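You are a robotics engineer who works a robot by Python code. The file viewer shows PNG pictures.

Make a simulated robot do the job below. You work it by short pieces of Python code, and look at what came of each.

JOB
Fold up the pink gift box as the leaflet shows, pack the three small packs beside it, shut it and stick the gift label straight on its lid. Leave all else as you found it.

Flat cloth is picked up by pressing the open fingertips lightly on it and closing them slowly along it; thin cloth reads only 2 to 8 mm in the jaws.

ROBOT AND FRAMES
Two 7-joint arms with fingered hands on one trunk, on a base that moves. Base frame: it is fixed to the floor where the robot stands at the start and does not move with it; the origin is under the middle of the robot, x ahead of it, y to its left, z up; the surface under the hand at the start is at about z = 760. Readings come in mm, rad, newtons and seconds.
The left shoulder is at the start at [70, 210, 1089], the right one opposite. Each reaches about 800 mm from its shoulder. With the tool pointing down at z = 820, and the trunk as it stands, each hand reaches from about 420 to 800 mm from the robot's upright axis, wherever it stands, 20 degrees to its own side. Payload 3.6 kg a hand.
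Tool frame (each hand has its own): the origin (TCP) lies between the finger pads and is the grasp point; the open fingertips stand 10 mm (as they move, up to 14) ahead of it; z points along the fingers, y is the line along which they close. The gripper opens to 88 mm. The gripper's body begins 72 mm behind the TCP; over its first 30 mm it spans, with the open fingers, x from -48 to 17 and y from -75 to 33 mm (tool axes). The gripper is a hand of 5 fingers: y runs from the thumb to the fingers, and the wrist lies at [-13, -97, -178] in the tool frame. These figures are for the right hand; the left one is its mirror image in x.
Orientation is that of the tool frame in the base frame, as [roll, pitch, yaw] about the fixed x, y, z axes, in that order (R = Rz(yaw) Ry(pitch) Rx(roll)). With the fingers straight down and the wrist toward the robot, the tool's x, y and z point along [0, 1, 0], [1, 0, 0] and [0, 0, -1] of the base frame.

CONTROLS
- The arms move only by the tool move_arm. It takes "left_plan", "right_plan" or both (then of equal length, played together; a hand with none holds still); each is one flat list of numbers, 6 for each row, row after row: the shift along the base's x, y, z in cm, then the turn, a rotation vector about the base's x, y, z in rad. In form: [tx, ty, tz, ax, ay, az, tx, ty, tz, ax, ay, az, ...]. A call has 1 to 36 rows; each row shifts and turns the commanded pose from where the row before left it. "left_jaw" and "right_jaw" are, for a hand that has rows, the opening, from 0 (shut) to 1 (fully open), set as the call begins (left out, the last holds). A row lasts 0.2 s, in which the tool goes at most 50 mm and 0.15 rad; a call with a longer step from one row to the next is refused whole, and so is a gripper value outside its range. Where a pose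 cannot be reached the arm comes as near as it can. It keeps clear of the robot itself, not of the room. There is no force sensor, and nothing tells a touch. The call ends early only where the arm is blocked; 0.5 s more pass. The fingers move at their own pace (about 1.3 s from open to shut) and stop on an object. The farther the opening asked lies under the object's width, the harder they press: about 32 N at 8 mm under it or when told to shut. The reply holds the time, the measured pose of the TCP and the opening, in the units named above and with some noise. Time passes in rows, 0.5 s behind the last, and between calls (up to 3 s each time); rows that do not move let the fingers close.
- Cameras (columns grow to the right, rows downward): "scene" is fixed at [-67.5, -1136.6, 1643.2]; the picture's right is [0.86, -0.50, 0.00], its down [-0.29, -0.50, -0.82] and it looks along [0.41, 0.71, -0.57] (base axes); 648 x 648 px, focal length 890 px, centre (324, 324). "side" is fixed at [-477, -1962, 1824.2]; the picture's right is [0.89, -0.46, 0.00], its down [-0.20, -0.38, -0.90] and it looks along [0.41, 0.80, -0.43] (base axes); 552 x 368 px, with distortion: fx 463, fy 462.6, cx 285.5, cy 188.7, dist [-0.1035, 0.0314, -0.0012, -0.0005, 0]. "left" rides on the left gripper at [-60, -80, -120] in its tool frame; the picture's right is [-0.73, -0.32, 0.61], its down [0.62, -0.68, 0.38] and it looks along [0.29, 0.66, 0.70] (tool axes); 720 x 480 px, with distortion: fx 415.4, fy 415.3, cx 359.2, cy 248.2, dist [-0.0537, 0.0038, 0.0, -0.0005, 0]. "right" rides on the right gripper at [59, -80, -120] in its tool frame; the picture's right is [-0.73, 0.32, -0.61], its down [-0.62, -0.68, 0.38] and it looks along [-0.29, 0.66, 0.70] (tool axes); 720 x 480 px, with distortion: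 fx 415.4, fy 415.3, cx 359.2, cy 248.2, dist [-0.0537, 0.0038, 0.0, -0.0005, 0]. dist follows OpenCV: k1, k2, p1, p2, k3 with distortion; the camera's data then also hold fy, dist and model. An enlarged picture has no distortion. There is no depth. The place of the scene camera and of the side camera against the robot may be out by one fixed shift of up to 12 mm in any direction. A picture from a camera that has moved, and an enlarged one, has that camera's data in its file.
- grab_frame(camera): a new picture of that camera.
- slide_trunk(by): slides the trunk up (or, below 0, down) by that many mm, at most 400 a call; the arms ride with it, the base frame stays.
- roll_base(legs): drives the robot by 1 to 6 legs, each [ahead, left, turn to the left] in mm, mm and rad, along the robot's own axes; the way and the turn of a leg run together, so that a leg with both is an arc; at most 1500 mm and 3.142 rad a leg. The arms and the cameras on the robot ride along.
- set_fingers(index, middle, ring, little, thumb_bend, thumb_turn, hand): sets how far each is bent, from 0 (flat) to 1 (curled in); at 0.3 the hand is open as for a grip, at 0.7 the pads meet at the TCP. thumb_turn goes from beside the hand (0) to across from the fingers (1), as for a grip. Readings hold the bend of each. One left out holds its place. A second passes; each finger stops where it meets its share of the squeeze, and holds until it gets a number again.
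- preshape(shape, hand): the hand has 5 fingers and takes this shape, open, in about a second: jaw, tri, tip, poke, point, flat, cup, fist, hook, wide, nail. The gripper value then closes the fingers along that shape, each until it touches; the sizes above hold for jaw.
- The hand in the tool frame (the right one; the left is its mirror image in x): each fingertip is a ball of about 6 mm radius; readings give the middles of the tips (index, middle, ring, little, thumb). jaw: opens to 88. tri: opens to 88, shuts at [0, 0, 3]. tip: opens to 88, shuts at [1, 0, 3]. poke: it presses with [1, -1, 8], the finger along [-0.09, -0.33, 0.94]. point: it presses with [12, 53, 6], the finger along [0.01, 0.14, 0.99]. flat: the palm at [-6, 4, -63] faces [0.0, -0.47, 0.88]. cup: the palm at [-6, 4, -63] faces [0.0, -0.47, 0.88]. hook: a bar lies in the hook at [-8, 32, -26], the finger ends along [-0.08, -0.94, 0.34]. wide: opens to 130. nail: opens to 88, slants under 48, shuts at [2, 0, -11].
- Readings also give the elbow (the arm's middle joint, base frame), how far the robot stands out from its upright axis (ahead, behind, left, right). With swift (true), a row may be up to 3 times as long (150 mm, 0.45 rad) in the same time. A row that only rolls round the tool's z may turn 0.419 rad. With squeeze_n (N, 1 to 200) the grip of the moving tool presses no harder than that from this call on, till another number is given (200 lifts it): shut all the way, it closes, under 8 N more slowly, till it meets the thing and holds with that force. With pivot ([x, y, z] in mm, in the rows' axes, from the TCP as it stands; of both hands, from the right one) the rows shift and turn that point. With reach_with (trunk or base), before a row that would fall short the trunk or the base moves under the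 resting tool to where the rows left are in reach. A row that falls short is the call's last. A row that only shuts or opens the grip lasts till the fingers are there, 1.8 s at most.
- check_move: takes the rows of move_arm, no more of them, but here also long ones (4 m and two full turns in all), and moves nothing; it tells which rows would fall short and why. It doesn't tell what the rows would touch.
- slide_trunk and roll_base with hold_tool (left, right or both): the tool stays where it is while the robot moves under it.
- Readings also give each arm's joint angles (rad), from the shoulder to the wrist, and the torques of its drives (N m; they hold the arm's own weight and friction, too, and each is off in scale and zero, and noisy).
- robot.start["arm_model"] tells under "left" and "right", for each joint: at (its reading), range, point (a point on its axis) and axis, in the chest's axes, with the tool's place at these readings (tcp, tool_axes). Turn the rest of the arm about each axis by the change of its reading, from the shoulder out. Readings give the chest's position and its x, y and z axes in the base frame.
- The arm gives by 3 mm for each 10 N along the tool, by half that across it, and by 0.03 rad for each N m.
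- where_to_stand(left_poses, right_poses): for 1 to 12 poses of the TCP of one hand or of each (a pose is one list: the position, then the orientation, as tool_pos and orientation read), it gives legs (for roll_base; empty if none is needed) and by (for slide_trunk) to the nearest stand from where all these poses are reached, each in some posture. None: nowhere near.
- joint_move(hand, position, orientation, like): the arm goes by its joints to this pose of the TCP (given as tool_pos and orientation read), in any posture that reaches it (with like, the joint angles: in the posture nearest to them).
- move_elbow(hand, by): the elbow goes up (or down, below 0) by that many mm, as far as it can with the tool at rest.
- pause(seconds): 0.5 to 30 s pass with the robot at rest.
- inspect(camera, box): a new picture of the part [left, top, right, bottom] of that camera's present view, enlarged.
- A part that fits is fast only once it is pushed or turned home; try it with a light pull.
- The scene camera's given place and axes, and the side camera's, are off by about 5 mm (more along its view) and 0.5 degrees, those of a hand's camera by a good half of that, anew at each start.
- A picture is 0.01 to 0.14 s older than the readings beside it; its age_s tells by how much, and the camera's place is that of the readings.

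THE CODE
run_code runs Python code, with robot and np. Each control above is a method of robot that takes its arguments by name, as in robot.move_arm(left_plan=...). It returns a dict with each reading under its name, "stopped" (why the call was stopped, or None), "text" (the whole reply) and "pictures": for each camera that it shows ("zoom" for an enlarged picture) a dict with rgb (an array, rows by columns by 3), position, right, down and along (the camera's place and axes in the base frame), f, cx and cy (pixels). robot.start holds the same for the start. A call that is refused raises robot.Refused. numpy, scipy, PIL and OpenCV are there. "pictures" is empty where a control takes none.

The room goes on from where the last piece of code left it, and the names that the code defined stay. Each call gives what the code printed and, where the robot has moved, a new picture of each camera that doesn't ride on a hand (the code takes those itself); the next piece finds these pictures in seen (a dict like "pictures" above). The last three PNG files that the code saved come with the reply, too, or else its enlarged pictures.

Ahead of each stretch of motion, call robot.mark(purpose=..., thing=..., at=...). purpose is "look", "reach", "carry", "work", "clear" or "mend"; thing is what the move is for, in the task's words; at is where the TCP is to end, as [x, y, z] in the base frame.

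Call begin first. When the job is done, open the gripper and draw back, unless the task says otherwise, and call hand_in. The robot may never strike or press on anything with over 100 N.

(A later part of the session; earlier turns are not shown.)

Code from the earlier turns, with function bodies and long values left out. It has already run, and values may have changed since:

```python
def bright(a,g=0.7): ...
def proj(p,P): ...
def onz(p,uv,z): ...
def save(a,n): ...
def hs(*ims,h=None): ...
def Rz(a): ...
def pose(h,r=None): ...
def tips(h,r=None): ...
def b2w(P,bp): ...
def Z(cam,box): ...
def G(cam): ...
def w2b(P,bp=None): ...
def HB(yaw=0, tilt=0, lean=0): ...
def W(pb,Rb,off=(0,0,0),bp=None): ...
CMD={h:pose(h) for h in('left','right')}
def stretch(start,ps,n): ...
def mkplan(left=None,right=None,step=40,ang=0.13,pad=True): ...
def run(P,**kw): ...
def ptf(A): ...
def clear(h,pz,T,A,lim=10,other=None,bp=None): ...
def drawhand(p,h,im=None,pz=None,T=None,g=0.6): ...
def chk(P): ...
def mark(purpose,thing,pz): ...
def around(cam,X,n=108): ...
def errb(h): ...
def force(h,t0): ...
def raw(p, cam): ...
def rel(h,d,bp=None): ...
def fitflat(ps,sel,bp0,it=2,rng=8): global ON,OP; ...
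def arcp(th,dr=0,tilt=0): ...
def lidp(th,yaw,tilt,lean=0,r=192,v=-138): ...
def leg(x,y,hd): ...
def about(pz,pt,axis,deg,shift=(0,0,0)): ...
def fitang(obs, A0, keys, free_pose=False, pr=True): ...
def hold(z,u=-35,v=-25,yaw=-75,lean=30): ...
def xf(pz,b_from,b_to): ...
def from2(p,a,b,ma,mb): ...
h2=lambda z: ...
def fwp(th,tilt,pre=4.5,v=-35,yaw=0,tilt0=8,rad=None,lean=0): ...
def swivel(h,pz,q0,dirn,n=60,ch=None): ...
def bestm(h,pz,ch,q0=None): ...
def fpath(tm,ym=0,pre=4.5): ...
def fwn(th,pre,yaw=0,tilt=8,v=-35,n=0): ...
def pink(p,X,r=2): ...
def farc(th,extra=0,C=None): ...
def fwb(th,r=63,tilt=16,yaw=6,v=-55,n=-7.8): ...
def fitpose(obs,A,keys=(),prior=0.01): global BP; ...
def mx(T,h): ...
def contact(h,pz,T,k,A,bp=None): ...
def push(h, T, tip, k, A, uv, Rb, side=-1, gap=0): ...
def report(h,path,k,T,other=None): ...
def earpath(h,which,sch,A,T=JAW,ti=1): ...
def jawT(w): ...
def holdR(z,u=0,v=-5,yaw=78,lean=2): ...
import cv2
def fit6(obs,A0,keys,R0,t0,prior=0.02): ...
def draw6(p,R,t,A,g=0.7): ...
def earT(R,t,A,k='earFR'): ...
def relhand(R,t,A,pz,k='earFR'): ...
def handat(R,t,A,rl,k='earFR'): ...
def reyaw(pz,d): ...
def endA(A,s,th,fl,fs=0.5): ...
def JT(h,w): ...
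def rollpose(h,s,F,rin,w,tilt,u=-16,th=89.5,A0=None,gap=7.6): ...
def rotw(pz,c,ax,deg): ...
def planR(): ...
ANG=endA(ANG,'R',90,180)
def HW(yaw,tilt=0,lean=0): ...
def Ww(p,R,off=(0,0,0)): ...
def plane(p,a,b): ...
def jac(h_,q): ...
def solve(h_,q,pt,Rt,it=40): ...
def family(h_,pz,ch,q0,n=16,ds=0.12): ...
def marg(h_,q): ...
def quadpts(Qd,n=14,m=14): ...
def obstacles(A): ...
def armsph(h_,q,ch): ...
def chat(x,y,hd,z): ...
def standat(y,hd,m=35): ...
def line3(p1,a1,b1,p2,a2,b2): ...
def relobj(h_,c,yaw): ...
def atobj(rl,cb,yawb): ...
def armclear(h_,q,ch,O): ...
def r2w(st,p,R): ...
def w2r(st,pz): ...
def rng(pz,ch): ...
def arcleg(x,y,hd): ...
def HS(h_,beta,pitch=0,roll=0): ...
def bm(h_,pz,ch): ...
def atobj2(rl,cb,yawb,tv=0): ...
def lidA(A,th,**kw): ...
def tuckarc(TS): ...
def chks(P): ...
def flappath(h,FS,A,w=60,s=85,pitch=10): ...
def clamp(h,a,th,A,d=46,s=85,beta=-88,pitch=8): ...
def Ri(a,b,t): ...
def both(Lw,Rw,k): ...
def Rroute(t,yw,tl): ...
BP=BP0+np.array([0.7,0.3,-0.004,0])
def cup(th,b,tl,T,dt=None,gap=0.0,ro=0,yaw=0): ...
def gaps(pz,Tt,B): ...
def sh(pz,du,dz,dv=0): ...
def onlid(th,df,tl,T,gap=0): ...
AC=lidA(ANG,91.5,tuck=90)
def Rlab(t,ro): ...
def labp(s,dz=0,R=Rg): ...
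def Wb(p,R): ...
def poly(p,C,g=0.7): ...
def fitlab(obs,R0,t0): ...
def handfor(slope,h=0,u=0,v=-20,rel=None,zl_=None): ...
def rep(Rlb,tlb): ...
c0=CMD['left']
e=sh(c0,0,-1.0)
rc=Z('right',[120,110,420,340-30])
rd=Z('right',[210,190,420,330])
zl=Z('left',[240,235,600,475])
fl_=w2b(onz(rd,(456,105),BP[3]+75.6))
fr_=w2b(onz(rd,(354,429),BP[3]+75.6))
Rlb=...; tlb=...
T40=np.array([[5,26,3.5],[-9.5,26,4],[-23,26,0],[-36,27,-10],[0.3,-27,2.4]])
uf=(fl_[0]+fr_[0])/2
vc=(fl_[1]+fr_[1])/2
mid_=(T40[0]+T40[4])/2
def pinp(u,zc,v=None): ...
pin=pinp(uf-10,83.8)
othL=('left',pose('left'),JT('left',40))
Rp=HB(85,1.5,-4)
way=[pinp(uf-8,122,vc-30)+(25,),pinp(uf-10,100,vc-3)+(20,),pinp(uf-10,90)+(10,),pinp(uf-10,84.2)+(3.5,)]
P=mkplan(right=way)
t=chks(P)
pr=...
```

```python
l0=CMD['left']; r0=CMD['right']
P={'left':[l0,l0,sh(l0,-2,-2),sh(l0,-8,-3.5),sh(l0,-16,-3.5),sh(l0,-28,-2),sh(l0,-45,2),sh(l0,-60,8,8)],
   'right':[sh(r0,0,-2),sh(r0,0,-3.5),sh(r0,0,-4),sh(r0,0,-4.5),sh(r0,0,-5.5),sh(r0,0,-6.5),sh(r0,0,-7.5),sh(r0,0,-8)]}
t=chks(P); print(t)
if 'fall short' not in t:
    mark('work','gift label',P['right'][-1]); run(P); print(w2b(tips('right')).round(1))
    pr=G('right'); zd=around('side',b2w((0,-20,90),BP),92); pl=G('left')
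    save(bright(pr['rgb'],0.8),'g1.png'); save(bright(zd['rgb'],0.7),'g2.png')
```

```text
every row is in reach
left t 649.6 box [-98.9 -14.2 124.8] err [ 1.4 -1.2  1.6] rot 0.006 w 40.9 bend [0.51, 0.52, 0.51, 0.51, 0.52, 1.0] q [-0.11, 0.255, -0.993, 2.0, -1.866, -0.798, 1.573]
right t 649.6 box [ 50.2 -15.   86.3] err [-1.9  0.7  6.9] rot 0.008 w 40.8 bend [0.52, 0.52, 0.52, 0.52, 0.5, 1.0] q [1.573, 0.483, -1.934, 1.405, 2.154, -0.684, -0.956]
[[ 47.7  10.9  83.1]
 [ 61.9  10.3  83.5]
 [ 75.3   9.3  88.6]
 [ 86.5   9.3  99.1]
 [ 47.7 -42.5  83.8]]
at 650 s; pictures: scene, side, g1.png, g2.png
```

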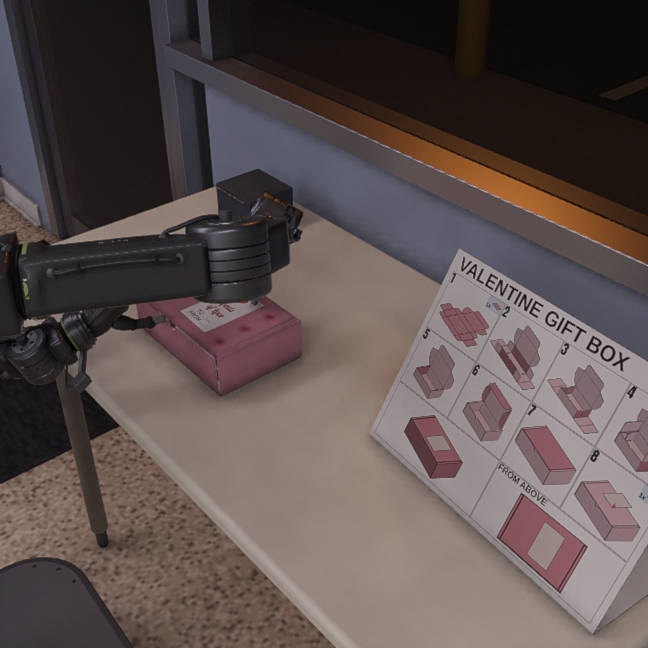

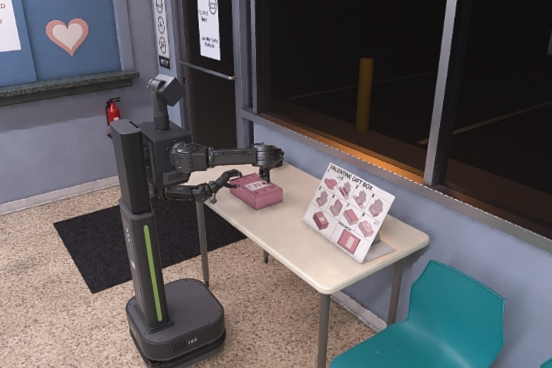

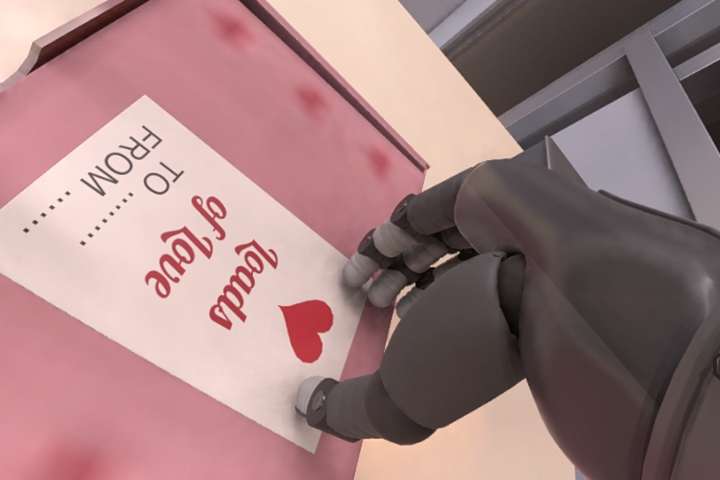

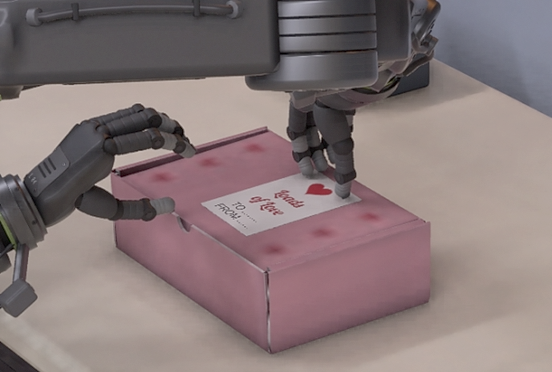

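```python
Rp=HB(85,1.5,-1); vp=vc-1.5
def hop(u0,u1,zc): return [pinp(u0,86,vp),pinp(u0+(u1-u0)*0.3,95,vp),pinp(u0+(u1-u0)*0.8,95,vp),pinp(u1,87,vp),pinp(u1,zc,vp),pinp(u1,zc-4,vp),pinp(u1,zc-7,vp),pinp(u1,zc-7,vp),pinp(u1,zc-7,vp)]
Rr=hop(uf-10,-2,80.5)
l0=CMD['left']; RlE=Rz(BP[2])@HB(-10,50,0)
Lw=[sh(l0,-14,22,25),(sh(l0,-30,62,95)[0],Ri(l0[1],RlE,0.5)),(sh(l0,-30,85,190)[0],RlE)]
Ll=mkplan(left=Lw,step=30)['left']; Ll=stretch(l0,Ll,len(Rr)) if len(Ll)<=len(Rr) else Ll
Rr+= [Rr[-1]]*(len(Ll)-len(Rr)); P={'left':Ll,'right':Rr}; t=chks(P); print(len(Rr),t)
print([clear('right',b,T40,lidA(ANG,120),25,('left',a,JT('left',88))).get('hand') for a,b in zip(Ll,Rr)],[clear('left',a,JT('left',88),AC,15) for a in Ll])
if 'fall short' not in t:
    mark('work','gift label',Rr[-1]); run(P,left_jaw=1.0); print(w2b(tips('right')).round(1))
    pr=G('right'); zd=around('side',b2w((0,-20,90),BP),92)
    save(bright(pr['rgb'],0.8),'g1.png'); save(bright(zd['rgb'],0.7),'g2.png')
```

```text
9 left hand would fall short: row 5, 6, 7, 8, 9 (row 5: joint 4 at its end (1 is at the shoulder); short by 5.0 mm and 0.017 rad; the last pose is in reach with the trunk moved by 100.0 mm; with reach_with the robot looks for a place from which the rows are in reach)
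[None, None, None, None, None, None, None, None, None] [{}, {}, {}, {}, {}, {}, {}, {}, {}]
at 650 s; pictures: scene, side
```

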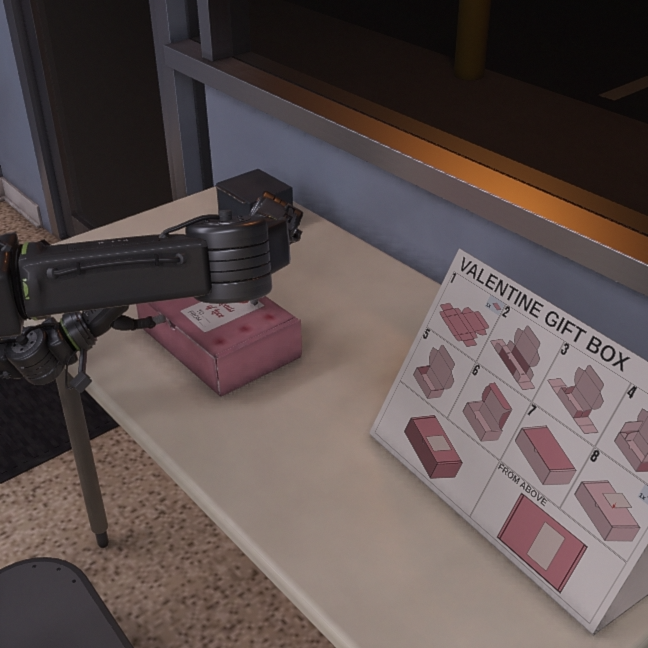

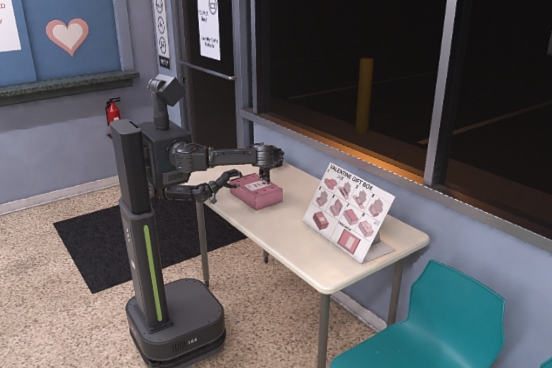

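```python
RlE=Rz(BP[2])@HB(-5,66,0)
Lw=[sh(l0,-4,14,25),(sh(l0,4,38,110)[0],Ri(l0[1],RlE,0.4)),(sh(l0,35,48,245)[0],RlE)]
Rr=hop(uf-10,-2,80.5)
Ll=mkplan(left=Lw,step=36)['left']; Ll=stretch(l0,Ll,len(Rr)) if len(Ll)<=len(Rr) else Ll
Rr+= [Rr[-1]]*(len(Ll)-len(Rr)); P={'left':Ll,'right':Rr}; t=chks(P); print(len(Rr),t)
print([clear('right',b,T40,lidA(ANG,120),25,('left',a,JT('left',88))).get('hand') for a,b in zip(Ll,Rr)],[clear('left',a,JT('left',88),AC,15) for a in Ll])
if 'fall short' not in t:
    mark('work','gift label',Rr[-1]); run(P,left_jaw=1.0); print(w2b(tips('right')).round(1))
    pr=G('right'); zd=around('side',b2w((0,-20,90),BP),92)
    save(bright(pr['rgb'],0.8),'g1.png'); save(bright(zd['rgb'],0.7),'g2.png')
```

```text
9 every row is in reach
[None, None, None, None, None, None, None, None, None] [{}, {}, {}, {}, {}, {}, {}, {}, {}]
left t 652.1 box [-65.3 231.8 172.8] err [-0.  -0.1  1.6] rot 0.003 w 81.9 bend [0.3, 0.3, 0.3, 0.33, 0.35, 0.97] q [-0.408, 0.857, -0.38, 2.428, -1.328, -0.789, 1.735]
right t 652.1 box [  0.2 -14.   83.8] err [-0.5  3.2  7.2] rot 0.011 w 40.4 bend [0.52, 0.52, 0.52, 0.52, 0.5, 1.0] q [1.607, 0.571, -1.979, 1.627, 2.059, -0.623, -0.796]
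[[ -2.4  11.9  80.8]
 [ 11.8  11.2  80.4]
 [ 25.4  10.2  84.9]
 [ 37.   10.2  94.8]
 [ -2.5 -41.5  81.4]]
at 652 s; pictures: scene, side, g1.png, g2.png
```

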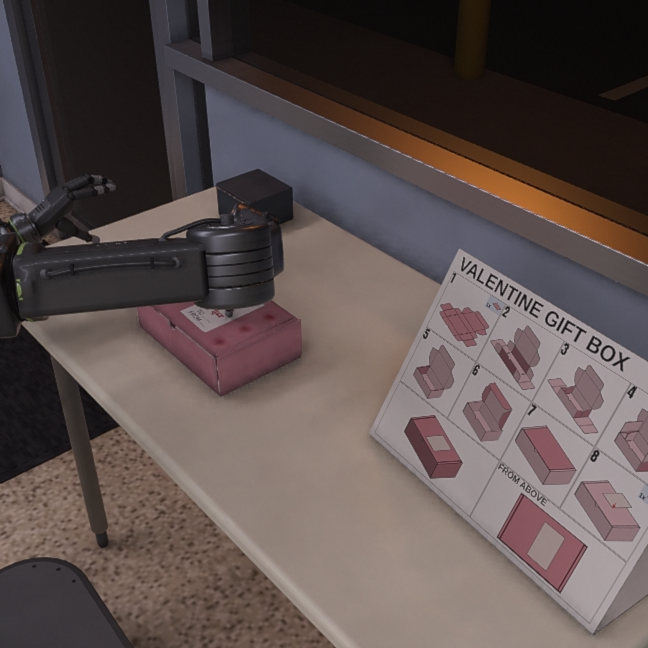

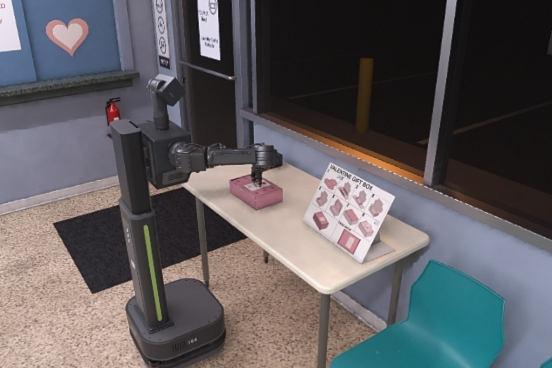

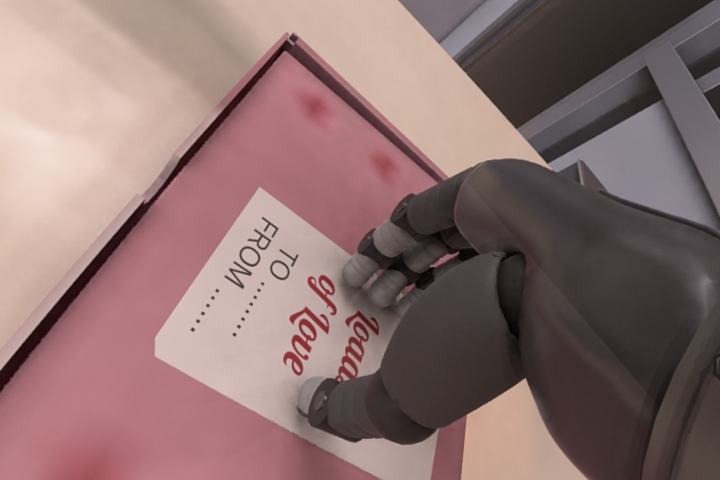

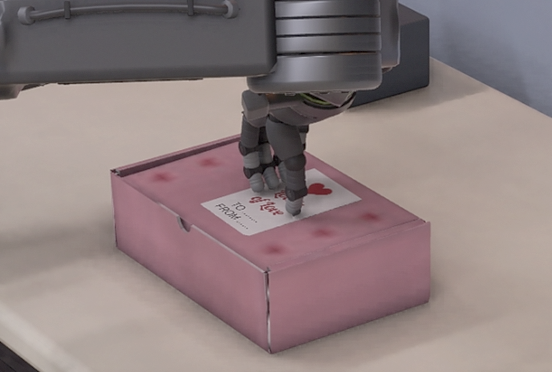

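```python
vp=vc-3
Rr=hop(-2,-42,78.5); Rr[0]=pinp(-2,84,vp); Rr+=[Rr[-1]]
P={'right':Rr}; t=chks(P); print(t)
if 'fall short' not in t:
    mark('work','gift label',Rr[-1]); run(P); print(w2b(tips('right')).round(1))
    pr=G('right'); zd=around('side',b2w((0,-20,90),BP),92)
    save(bright(pr['rgb'],0.8),'g1.png'); save(bright(zd['rgb'],0.7),'g2.png')
```

```text
every row is in reach
right t 654.3 box [-39.2 -17.1  81.9] err [0.2 1.6 7.3] rot 0.013 w 40.8 bend [0.52, 0.52, 0.52, 0.52, 0.5, 1.0] q [1.669, 0.618, -2.079, 1.808, 1.95, -0.513, -0.649]
[[-41.8   8.8  78.8]
 [-27.6   8.1  78.5]
 [-14.    7.1  83. ]
 [ -2.4   7.1  93. ]
 [-41.9 -44.7  79.5]]
at 654 s; pictures: scene, side, g1.png, g2.png
```

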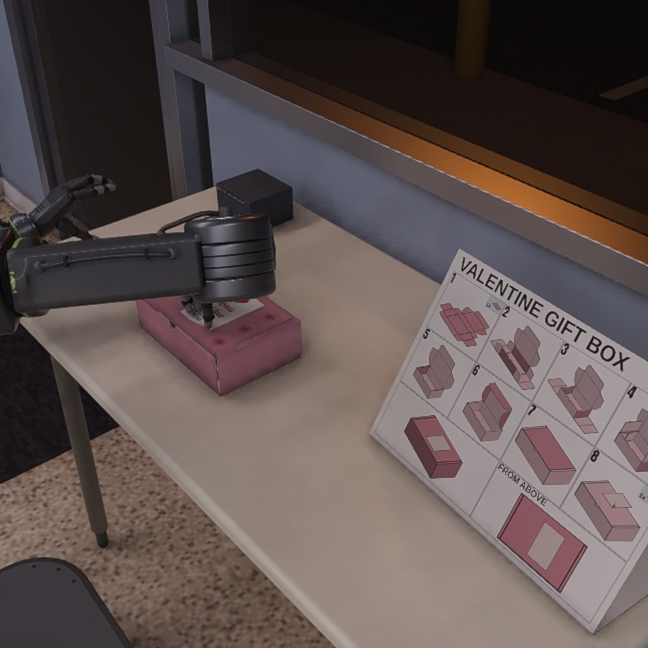

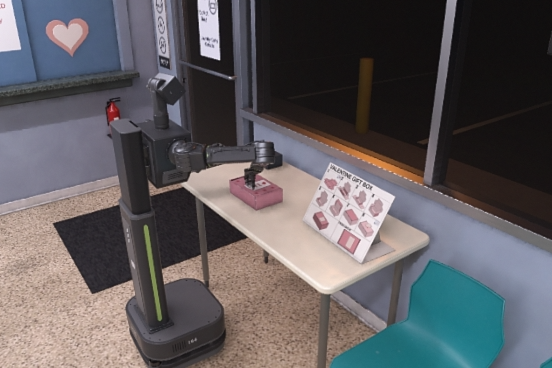

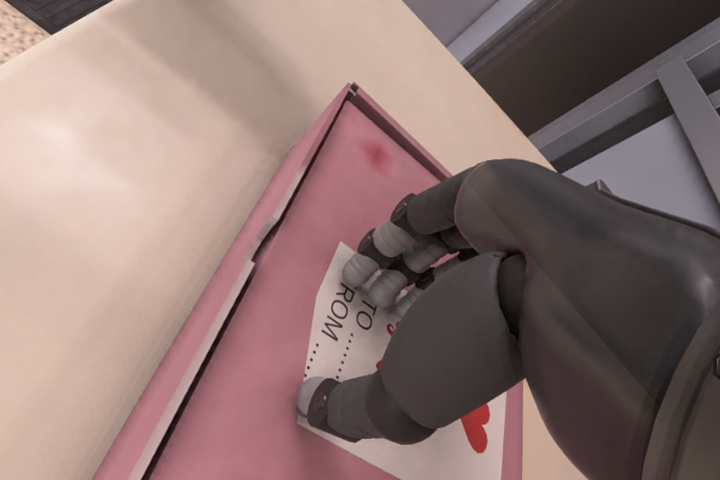

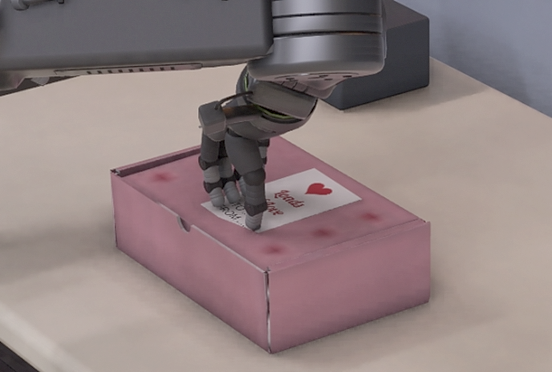

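```python
way=[pinp(-42,86,vp)+(8,),pinp(-30,118,vp-18)+(20,)]
P=mkplan(right=way); t=chks(P); print(t)
mark('clear','gift label',way[-1]); run(P)
pr=G('right'); zd=around('side',b2w((0,-20,80),BP),92); zs=around('scene',b2w((-30,-30,70),BP),130)
save(bright(pr['rgb'],0.8),'g1.png'); save(hs(bright(zd['rgb'],0.7),bright(zs['rgb'],0.7)),'g2.png')
```

```text
every row is in reach
right t 656.1 box [-27.4 -35.1 121. ] err [-0.1  1.6 -0.1] rot 0.004 w 38.3 bend [0.52, 0.52, 0.52, 0.52, 0.54, 1.0] q [1.702, 0.7, -1.993, 1.813, 2.025, -0.634, -0.717]
at 656 s; pictures: scene, side, g1.png, g2.png
```

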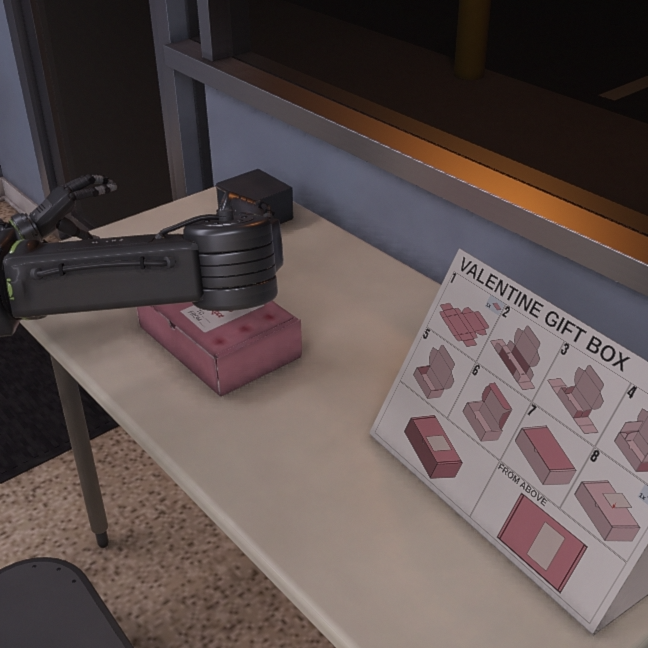

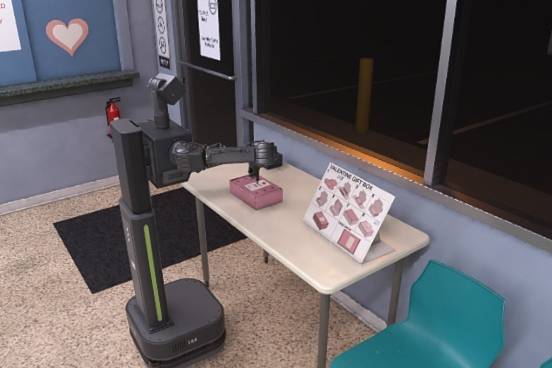

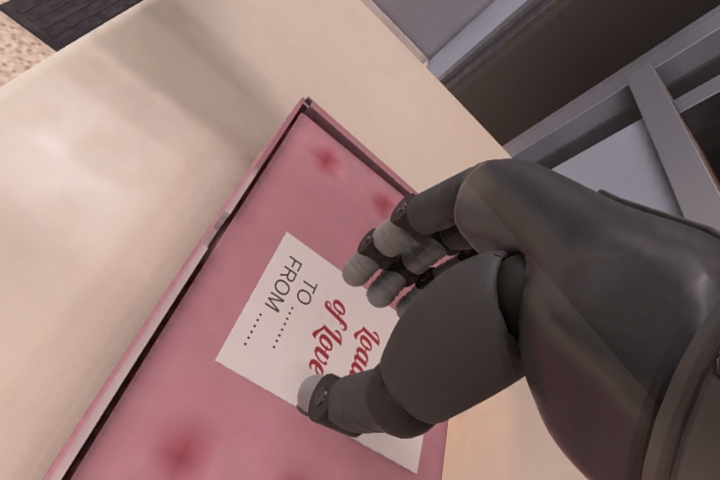

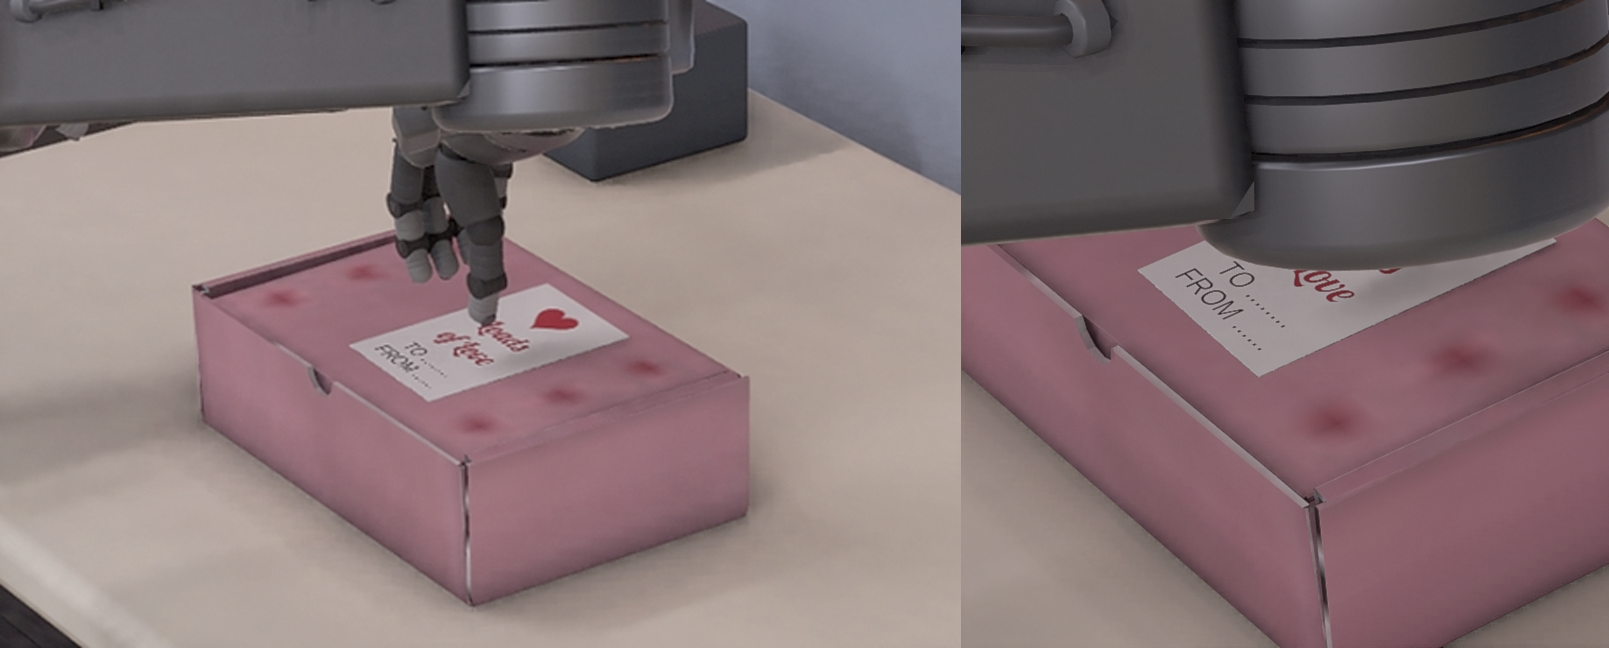

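```python
def lidpt(p,px):
    X=onz(p,px,BP[3]+75)
    for _ in range(4): X=onz(p,px,BP[3]+76.3-(82-w2b(X)[0])*0.043)
    return w2b(X)
q={k:lidpt(pr,px) for k,px in dict(nl=(287,232.5),nr=(215,360),fr=(417,472)).items()}; print({k:v.round(1).tolist() for k,v in q.items()},'yaw',np.degrees(np.arctan2(*(q['fr']-q['nr'])[[1,0]])).round(1))
before=Z('side',[230,165,292,206]); beforeS=Z('scene',[160,290,268,398])
T5=np.array([[5,8.5,3],[-9,8.5,3],[-23,8.5,0],[-36,10,-10],[0,-9.5,3]])
def cen(u,v,zc): return W((u,v,zc),Rp,(-2,0,3))
Rr=[cen(-16,-28,112),cen(-6,-21,102),cen(1,-18,94),cen(2,-17.5,88),cen(2,-17.5,83),cen(2,-17.5,78),cen(2,-17.5,73.5),cen(2,-17.5,73),cen(2,-17.5,73),cen(2,-17.5,73),cen(2,-17.5,77),cen(0.5,-20,78),cen(-1,-22.5,78),cen(-2.5,-25,78)]
P={'right':Rr}; t=chks(P); print(t)
if 'fall short' not in t:
    mark('work','gift label',Rr[-1]); run({'right':Rr[:10]},right_jaw=0.07); print(w2b(tips('right')).round(1))
    run({'right':Rr[10:]}); print(w2b(tips('right')).round(1))
    after=Z('side',[230,165,292,206]); afterS=Z('scene',[160,290,268,398]); pr2=G('right')
    save(hs(bright(beforeS['rgb'],0.7),bright(afterS['rgb'],0.7)),'g1.png'); save(hs(bright(before['rgb'],0.7),bright(after['rgb'],0.7)),'g2.png'); save(bright(pr2['rgb'],0.8),'g3.png')
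```

```text
{'nl': [-51.1, 25.1, 70.6], 'nr': [-54.7, -52.2, 70.4], 'fr': [61.7, -56.4, 75.4]} yaw -2.1
every row is in reach
right t 658.7 box [ -1.5 -14.3  83.7] err [-1.5  3.1  7.7] rot 0.008 w 7.4 bend [0.68, 0.68, 0.67, 0.67, 0.66, 1.0] q [1.569, 0.579, -1.957, 1.621, 2.042, -0.616, -0.808]
[[ -5.4  -4.7  80.5]
 [  9.6  -6.   80.6]
 [ 22.5  -7.6  84. ]
 [ 33.7  -7.   95.4]
 [ -2.8 -20.6  82.6]]
right t 660.2 box [ -4.8 -21.9  85.1] err [-0.3  3.   4.1] rot 0.004 w 6.1 bend [0.68, 0.65, 0.67, 0.67, 0.66, 1.0] q [1.58, 0.607, -1.962, 1.653, 2.03, -0.618, -0.799]
[[ -8.7 -12.3  81.9]
 [  4.8 -12.6  81.5]
 [ 19.2 -15.1  85.3]
 [ 30.4 -14.4  96.7]
 [ -3.6 -33.9  82.5]]
at 660 s; pictures: scene, side, g1.png, g2.png, g3.png
```

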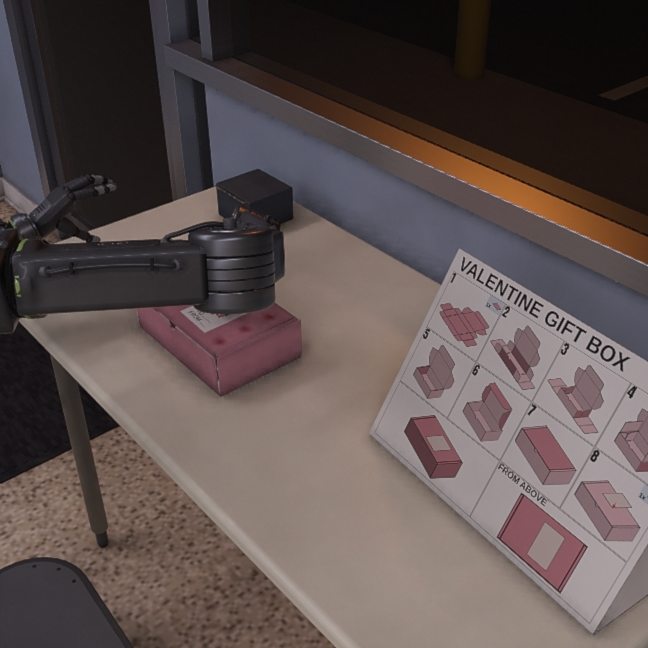

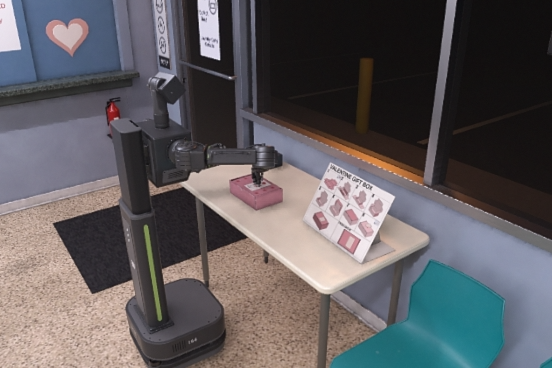

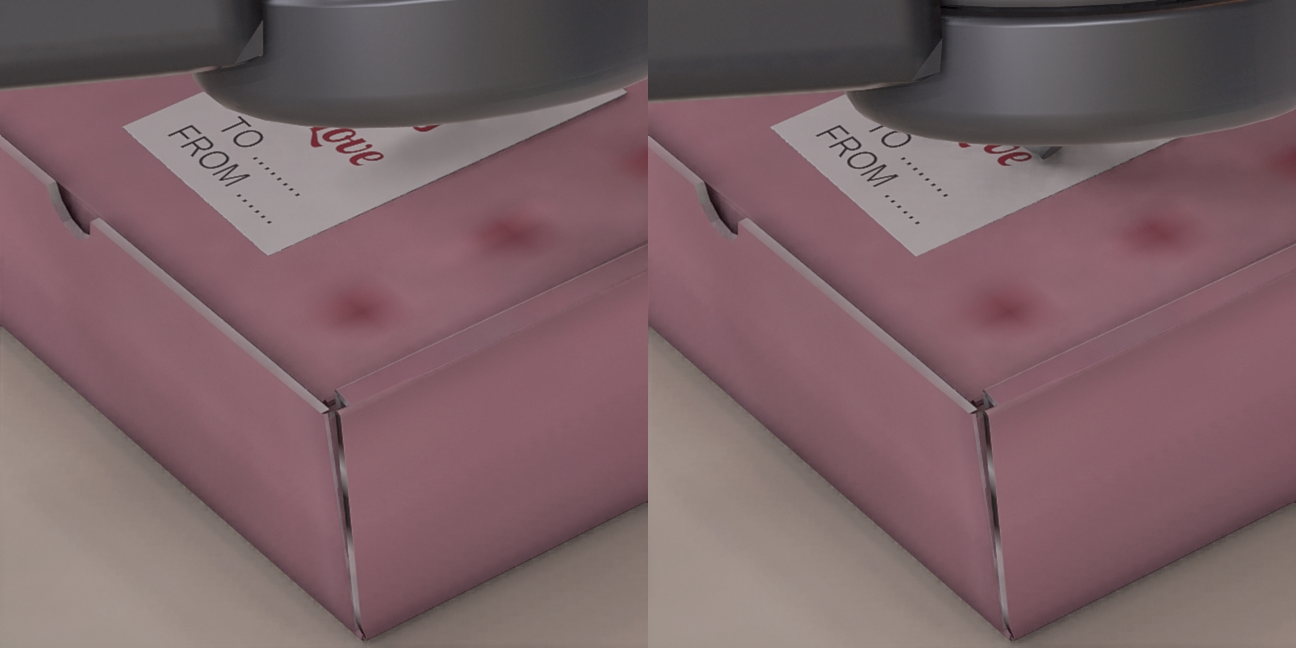

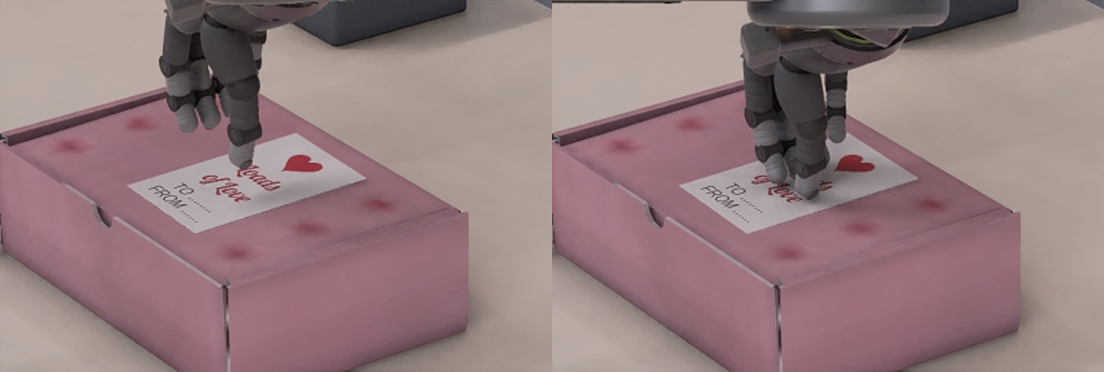

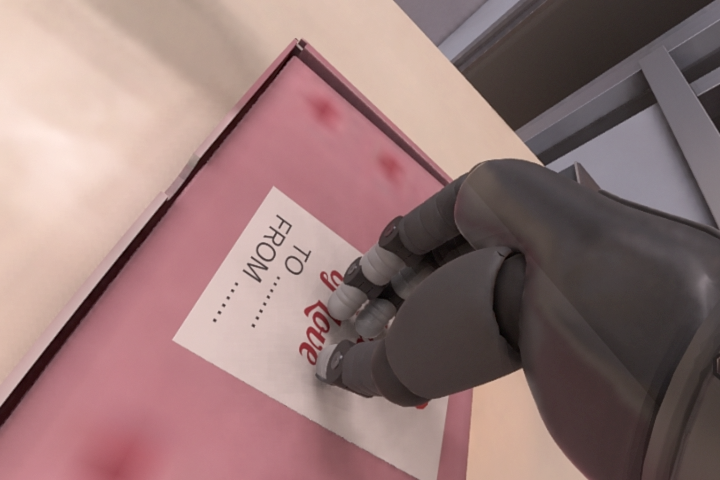

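```python
end=W((-50,-130,255),HB(55,5,0))
way=[cen(-2.5,-25,90)+(12,),cen(-4,-30,112)+(22,),W((-22,-70,175),HB(75,3,0)),end]
P=mkplan(right=way,step=36,ang=0.12); t=chks(P); print(len(P['right']),t)
print([clear('right',b,JT('right',88),AC,30,('left',pose('left'),JT('left',88))).get('leaflet') for b in P['right']])
if 'fall short' not in t:
    mark('clear','gift label',end); run({'right':P['right'][:2]}); run({'right':P['right'][2:]},right_jaw=1.0,squeeze_n=200)
    pr=G('right'); zs=around('scene',b2w((0,0,50),BP),200); zd=around('side',b2w((0,0,50),BP),80)
    save(bright(pr['rgb'],0.8),'g1.png'); save(bright(zs['rgb'],0.7),'g2.png'); save(bright(zd['rgb'],0.7),'g3.png')
```

```text
9 every row is in reach
[None, None, None, None, None, None, None, None, None]
right t 661.4 box [ -4.6 -25.9 104.6] err [0.7 1.5 0.6] rot 0.003 w 6.8 bend [0.68, 0.67, 0.67, 0.67, 0.67, 1.0] q [1.639, 0.627, -1.977, 1.688, 2.063, -0.635, -0.791]
right t 663.3 box [ -50.5 -129.1  253.9] err [-0.5  0.9 -1.1] rot 0.004 w 86.1 bend [0.31, 0.3, 0.3, 0.3, 0.33, 0.97] q [2.173, 1.105, -2.101, 2.15, 1.838, -0.712, -0.061]
at 663 s; pictures: scene, side, g1.png, g2.png, g3.png
```

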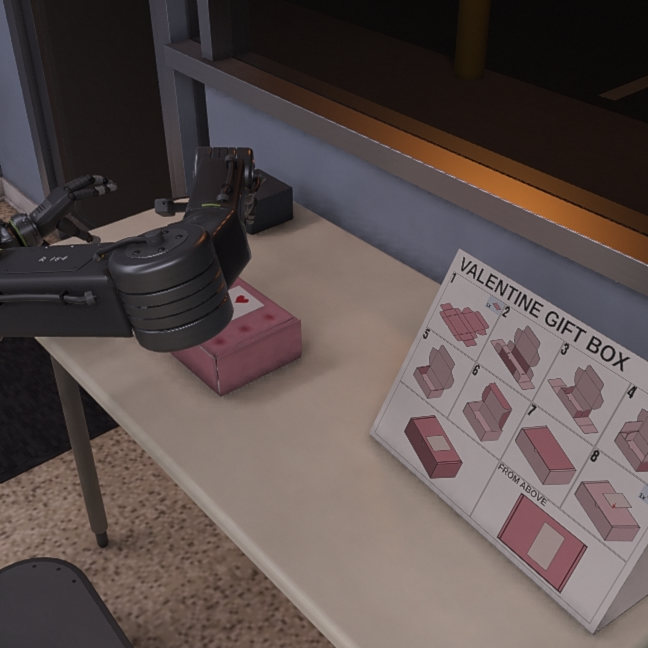

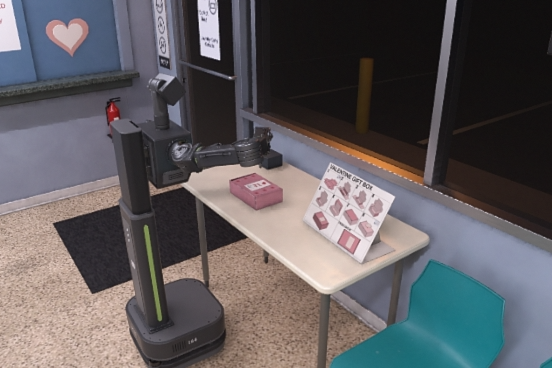

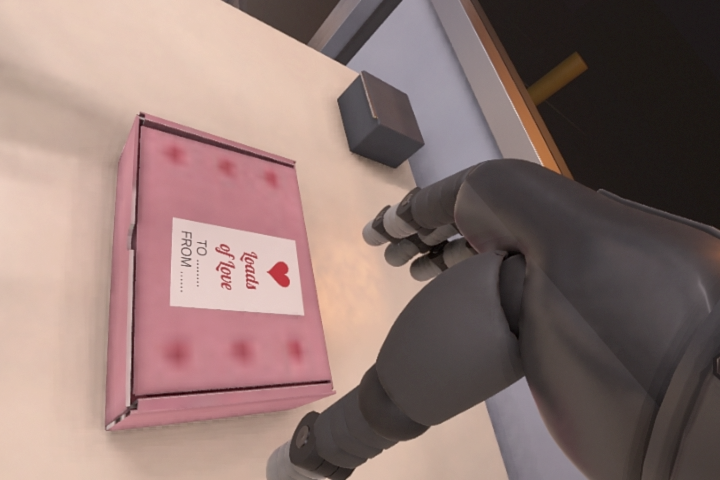

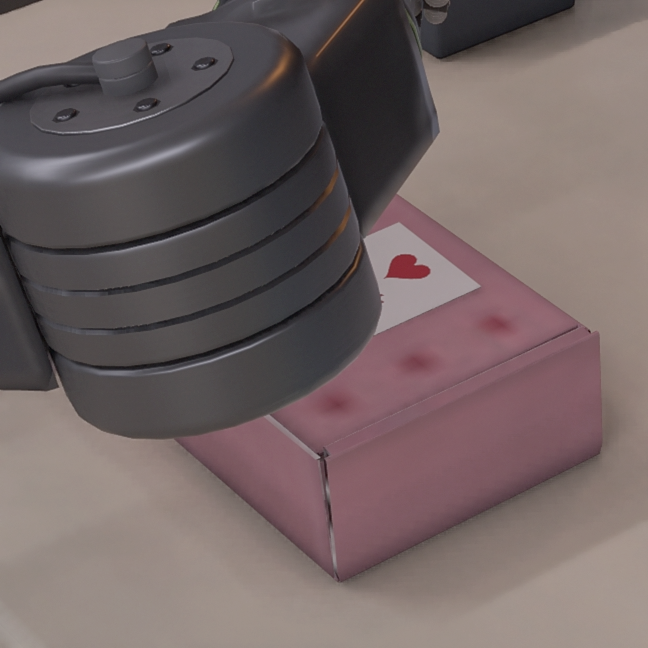

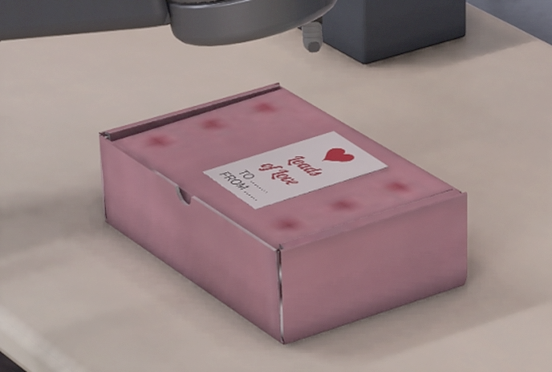

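```python
# rectify the lid from the right camera
S_=3; us=np.arange(100,-100,-1/S_); vs=np.arange(140,-140,-1/S_); U_,V_=np.meshgrid(us,vs,indexing='ij')
Pw=b2w(np.c_[U_.ravel(),V_.ravel(),76.3-(82-U_.ravel())*0.043],BP)
zr=Z('right',[0,100,510,440]); uv=(proj(zr,Pw)-0.5).astype(np.float32).reshape(*U_.shape,2)
im=cv2.remap(zr['rgb'],uv[...,0],uv[...,1],cv2.INTER_CUBIC); save(bright(im,0.8),'g1.png')
f=im.astype(float); m=((f[...,1]/np.maximum(f[...,0],1))>0.8)&(np.abs(U_)<70)&(np.abs(V_+15)<55)
c=max(cv2.findContours(m.astype(np.uint8),cv2.RETR_EXTERNAL,cv2.CHAIN_APPROX_NONE)[0],key=cv2.contourArea); r_=cv2.minAreaRect(c)
print('label centre u,v',round(100-r_[0][1]/S_,1),round(140-r_[0][0]/S_,1),'size',np.round(np.array(r_[1])/S_,1),'angle',round(r_[2],2))
g=f.sum(-1); 
for nm,sl in(('left gap',slice(int((140-122)*S_),int((140-104)*S_))),('right gap',slice(int((140+104)*S_),int((140+122)*S_)))):
    rr=np.arange(int(40*S_),int(160*S_)); x=g[rr,sl].argmin(1); print(nm,np.degrees(np.arctan(np.polyfit(rr,x,1)[0])).round(2))
s0=robot.start['pictures']; save(hs(s0['scene']['rgb'],G('scene')['rgb']),'g2.png'); save(hs(s0['side']['rgb'],G('side')['rgb']),'g3.png')
```

```text
label centre u,v 4.5 -15.2 size [ 76.5 115. ] angle 2.57
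left gap -0.9
right gap -0.67
at 663 s; pictures: g1.png, g2.png, g3.png
```

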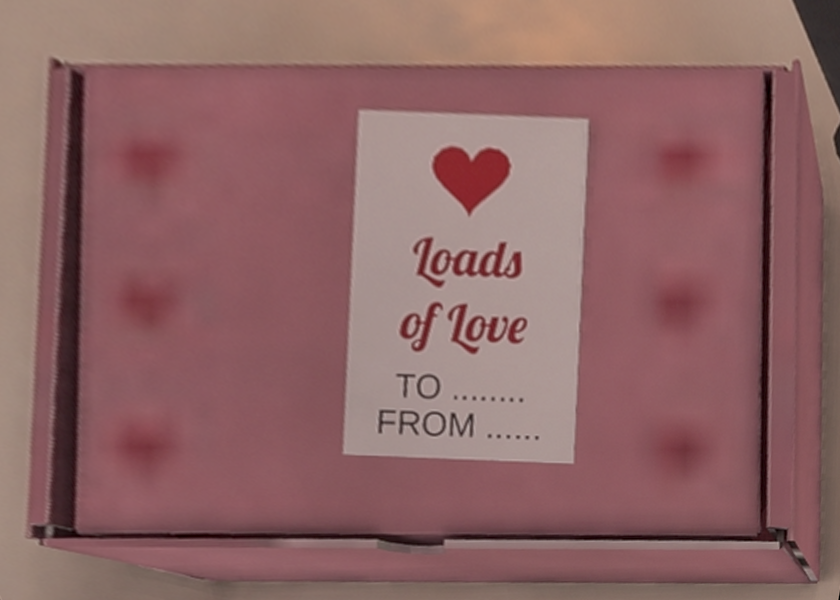

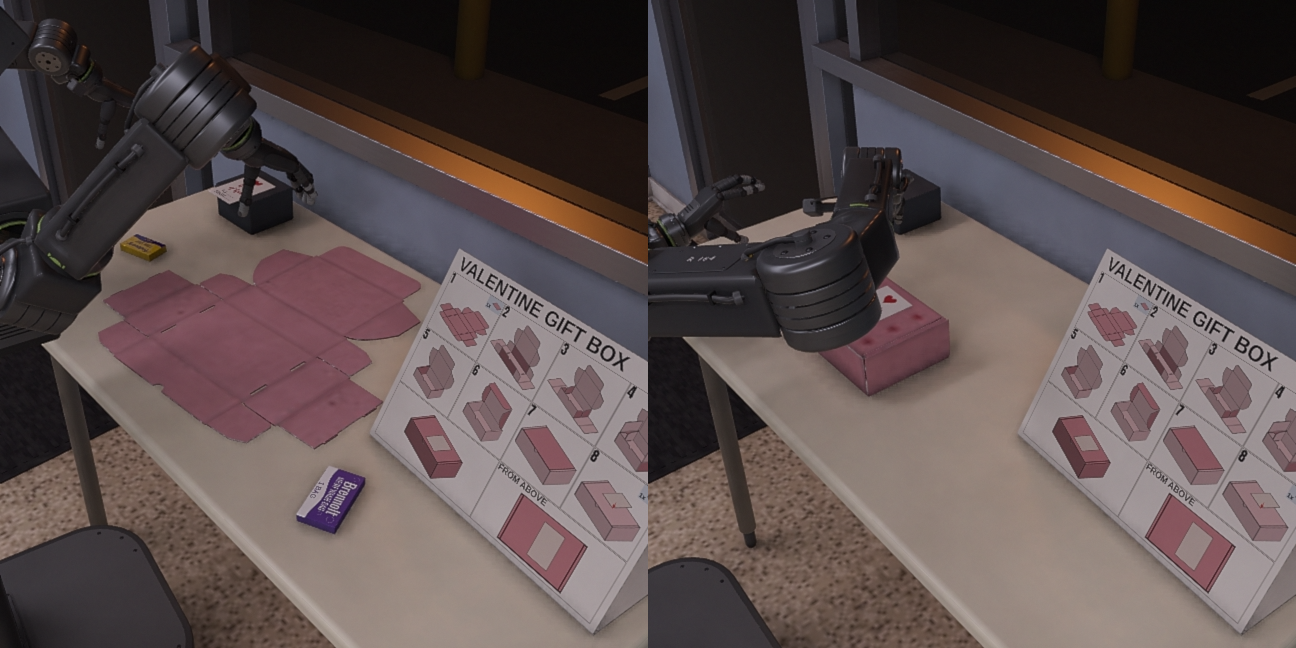

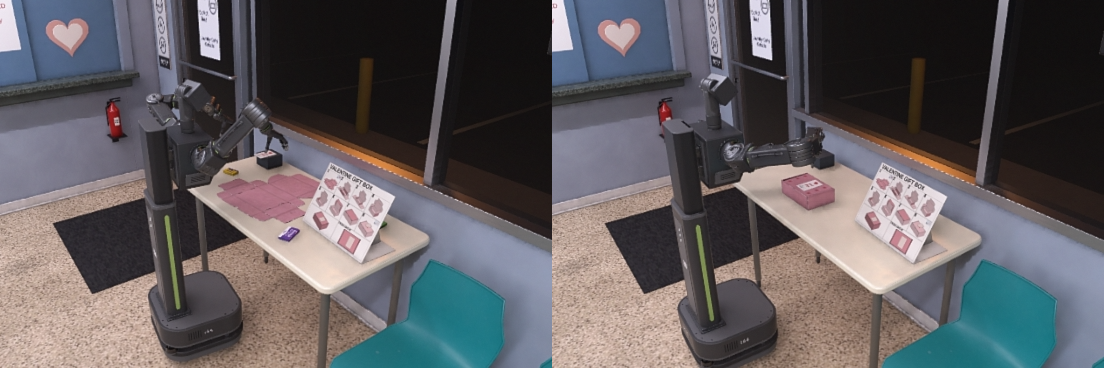

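Request:
hand_in()

```text
Handed in.
```

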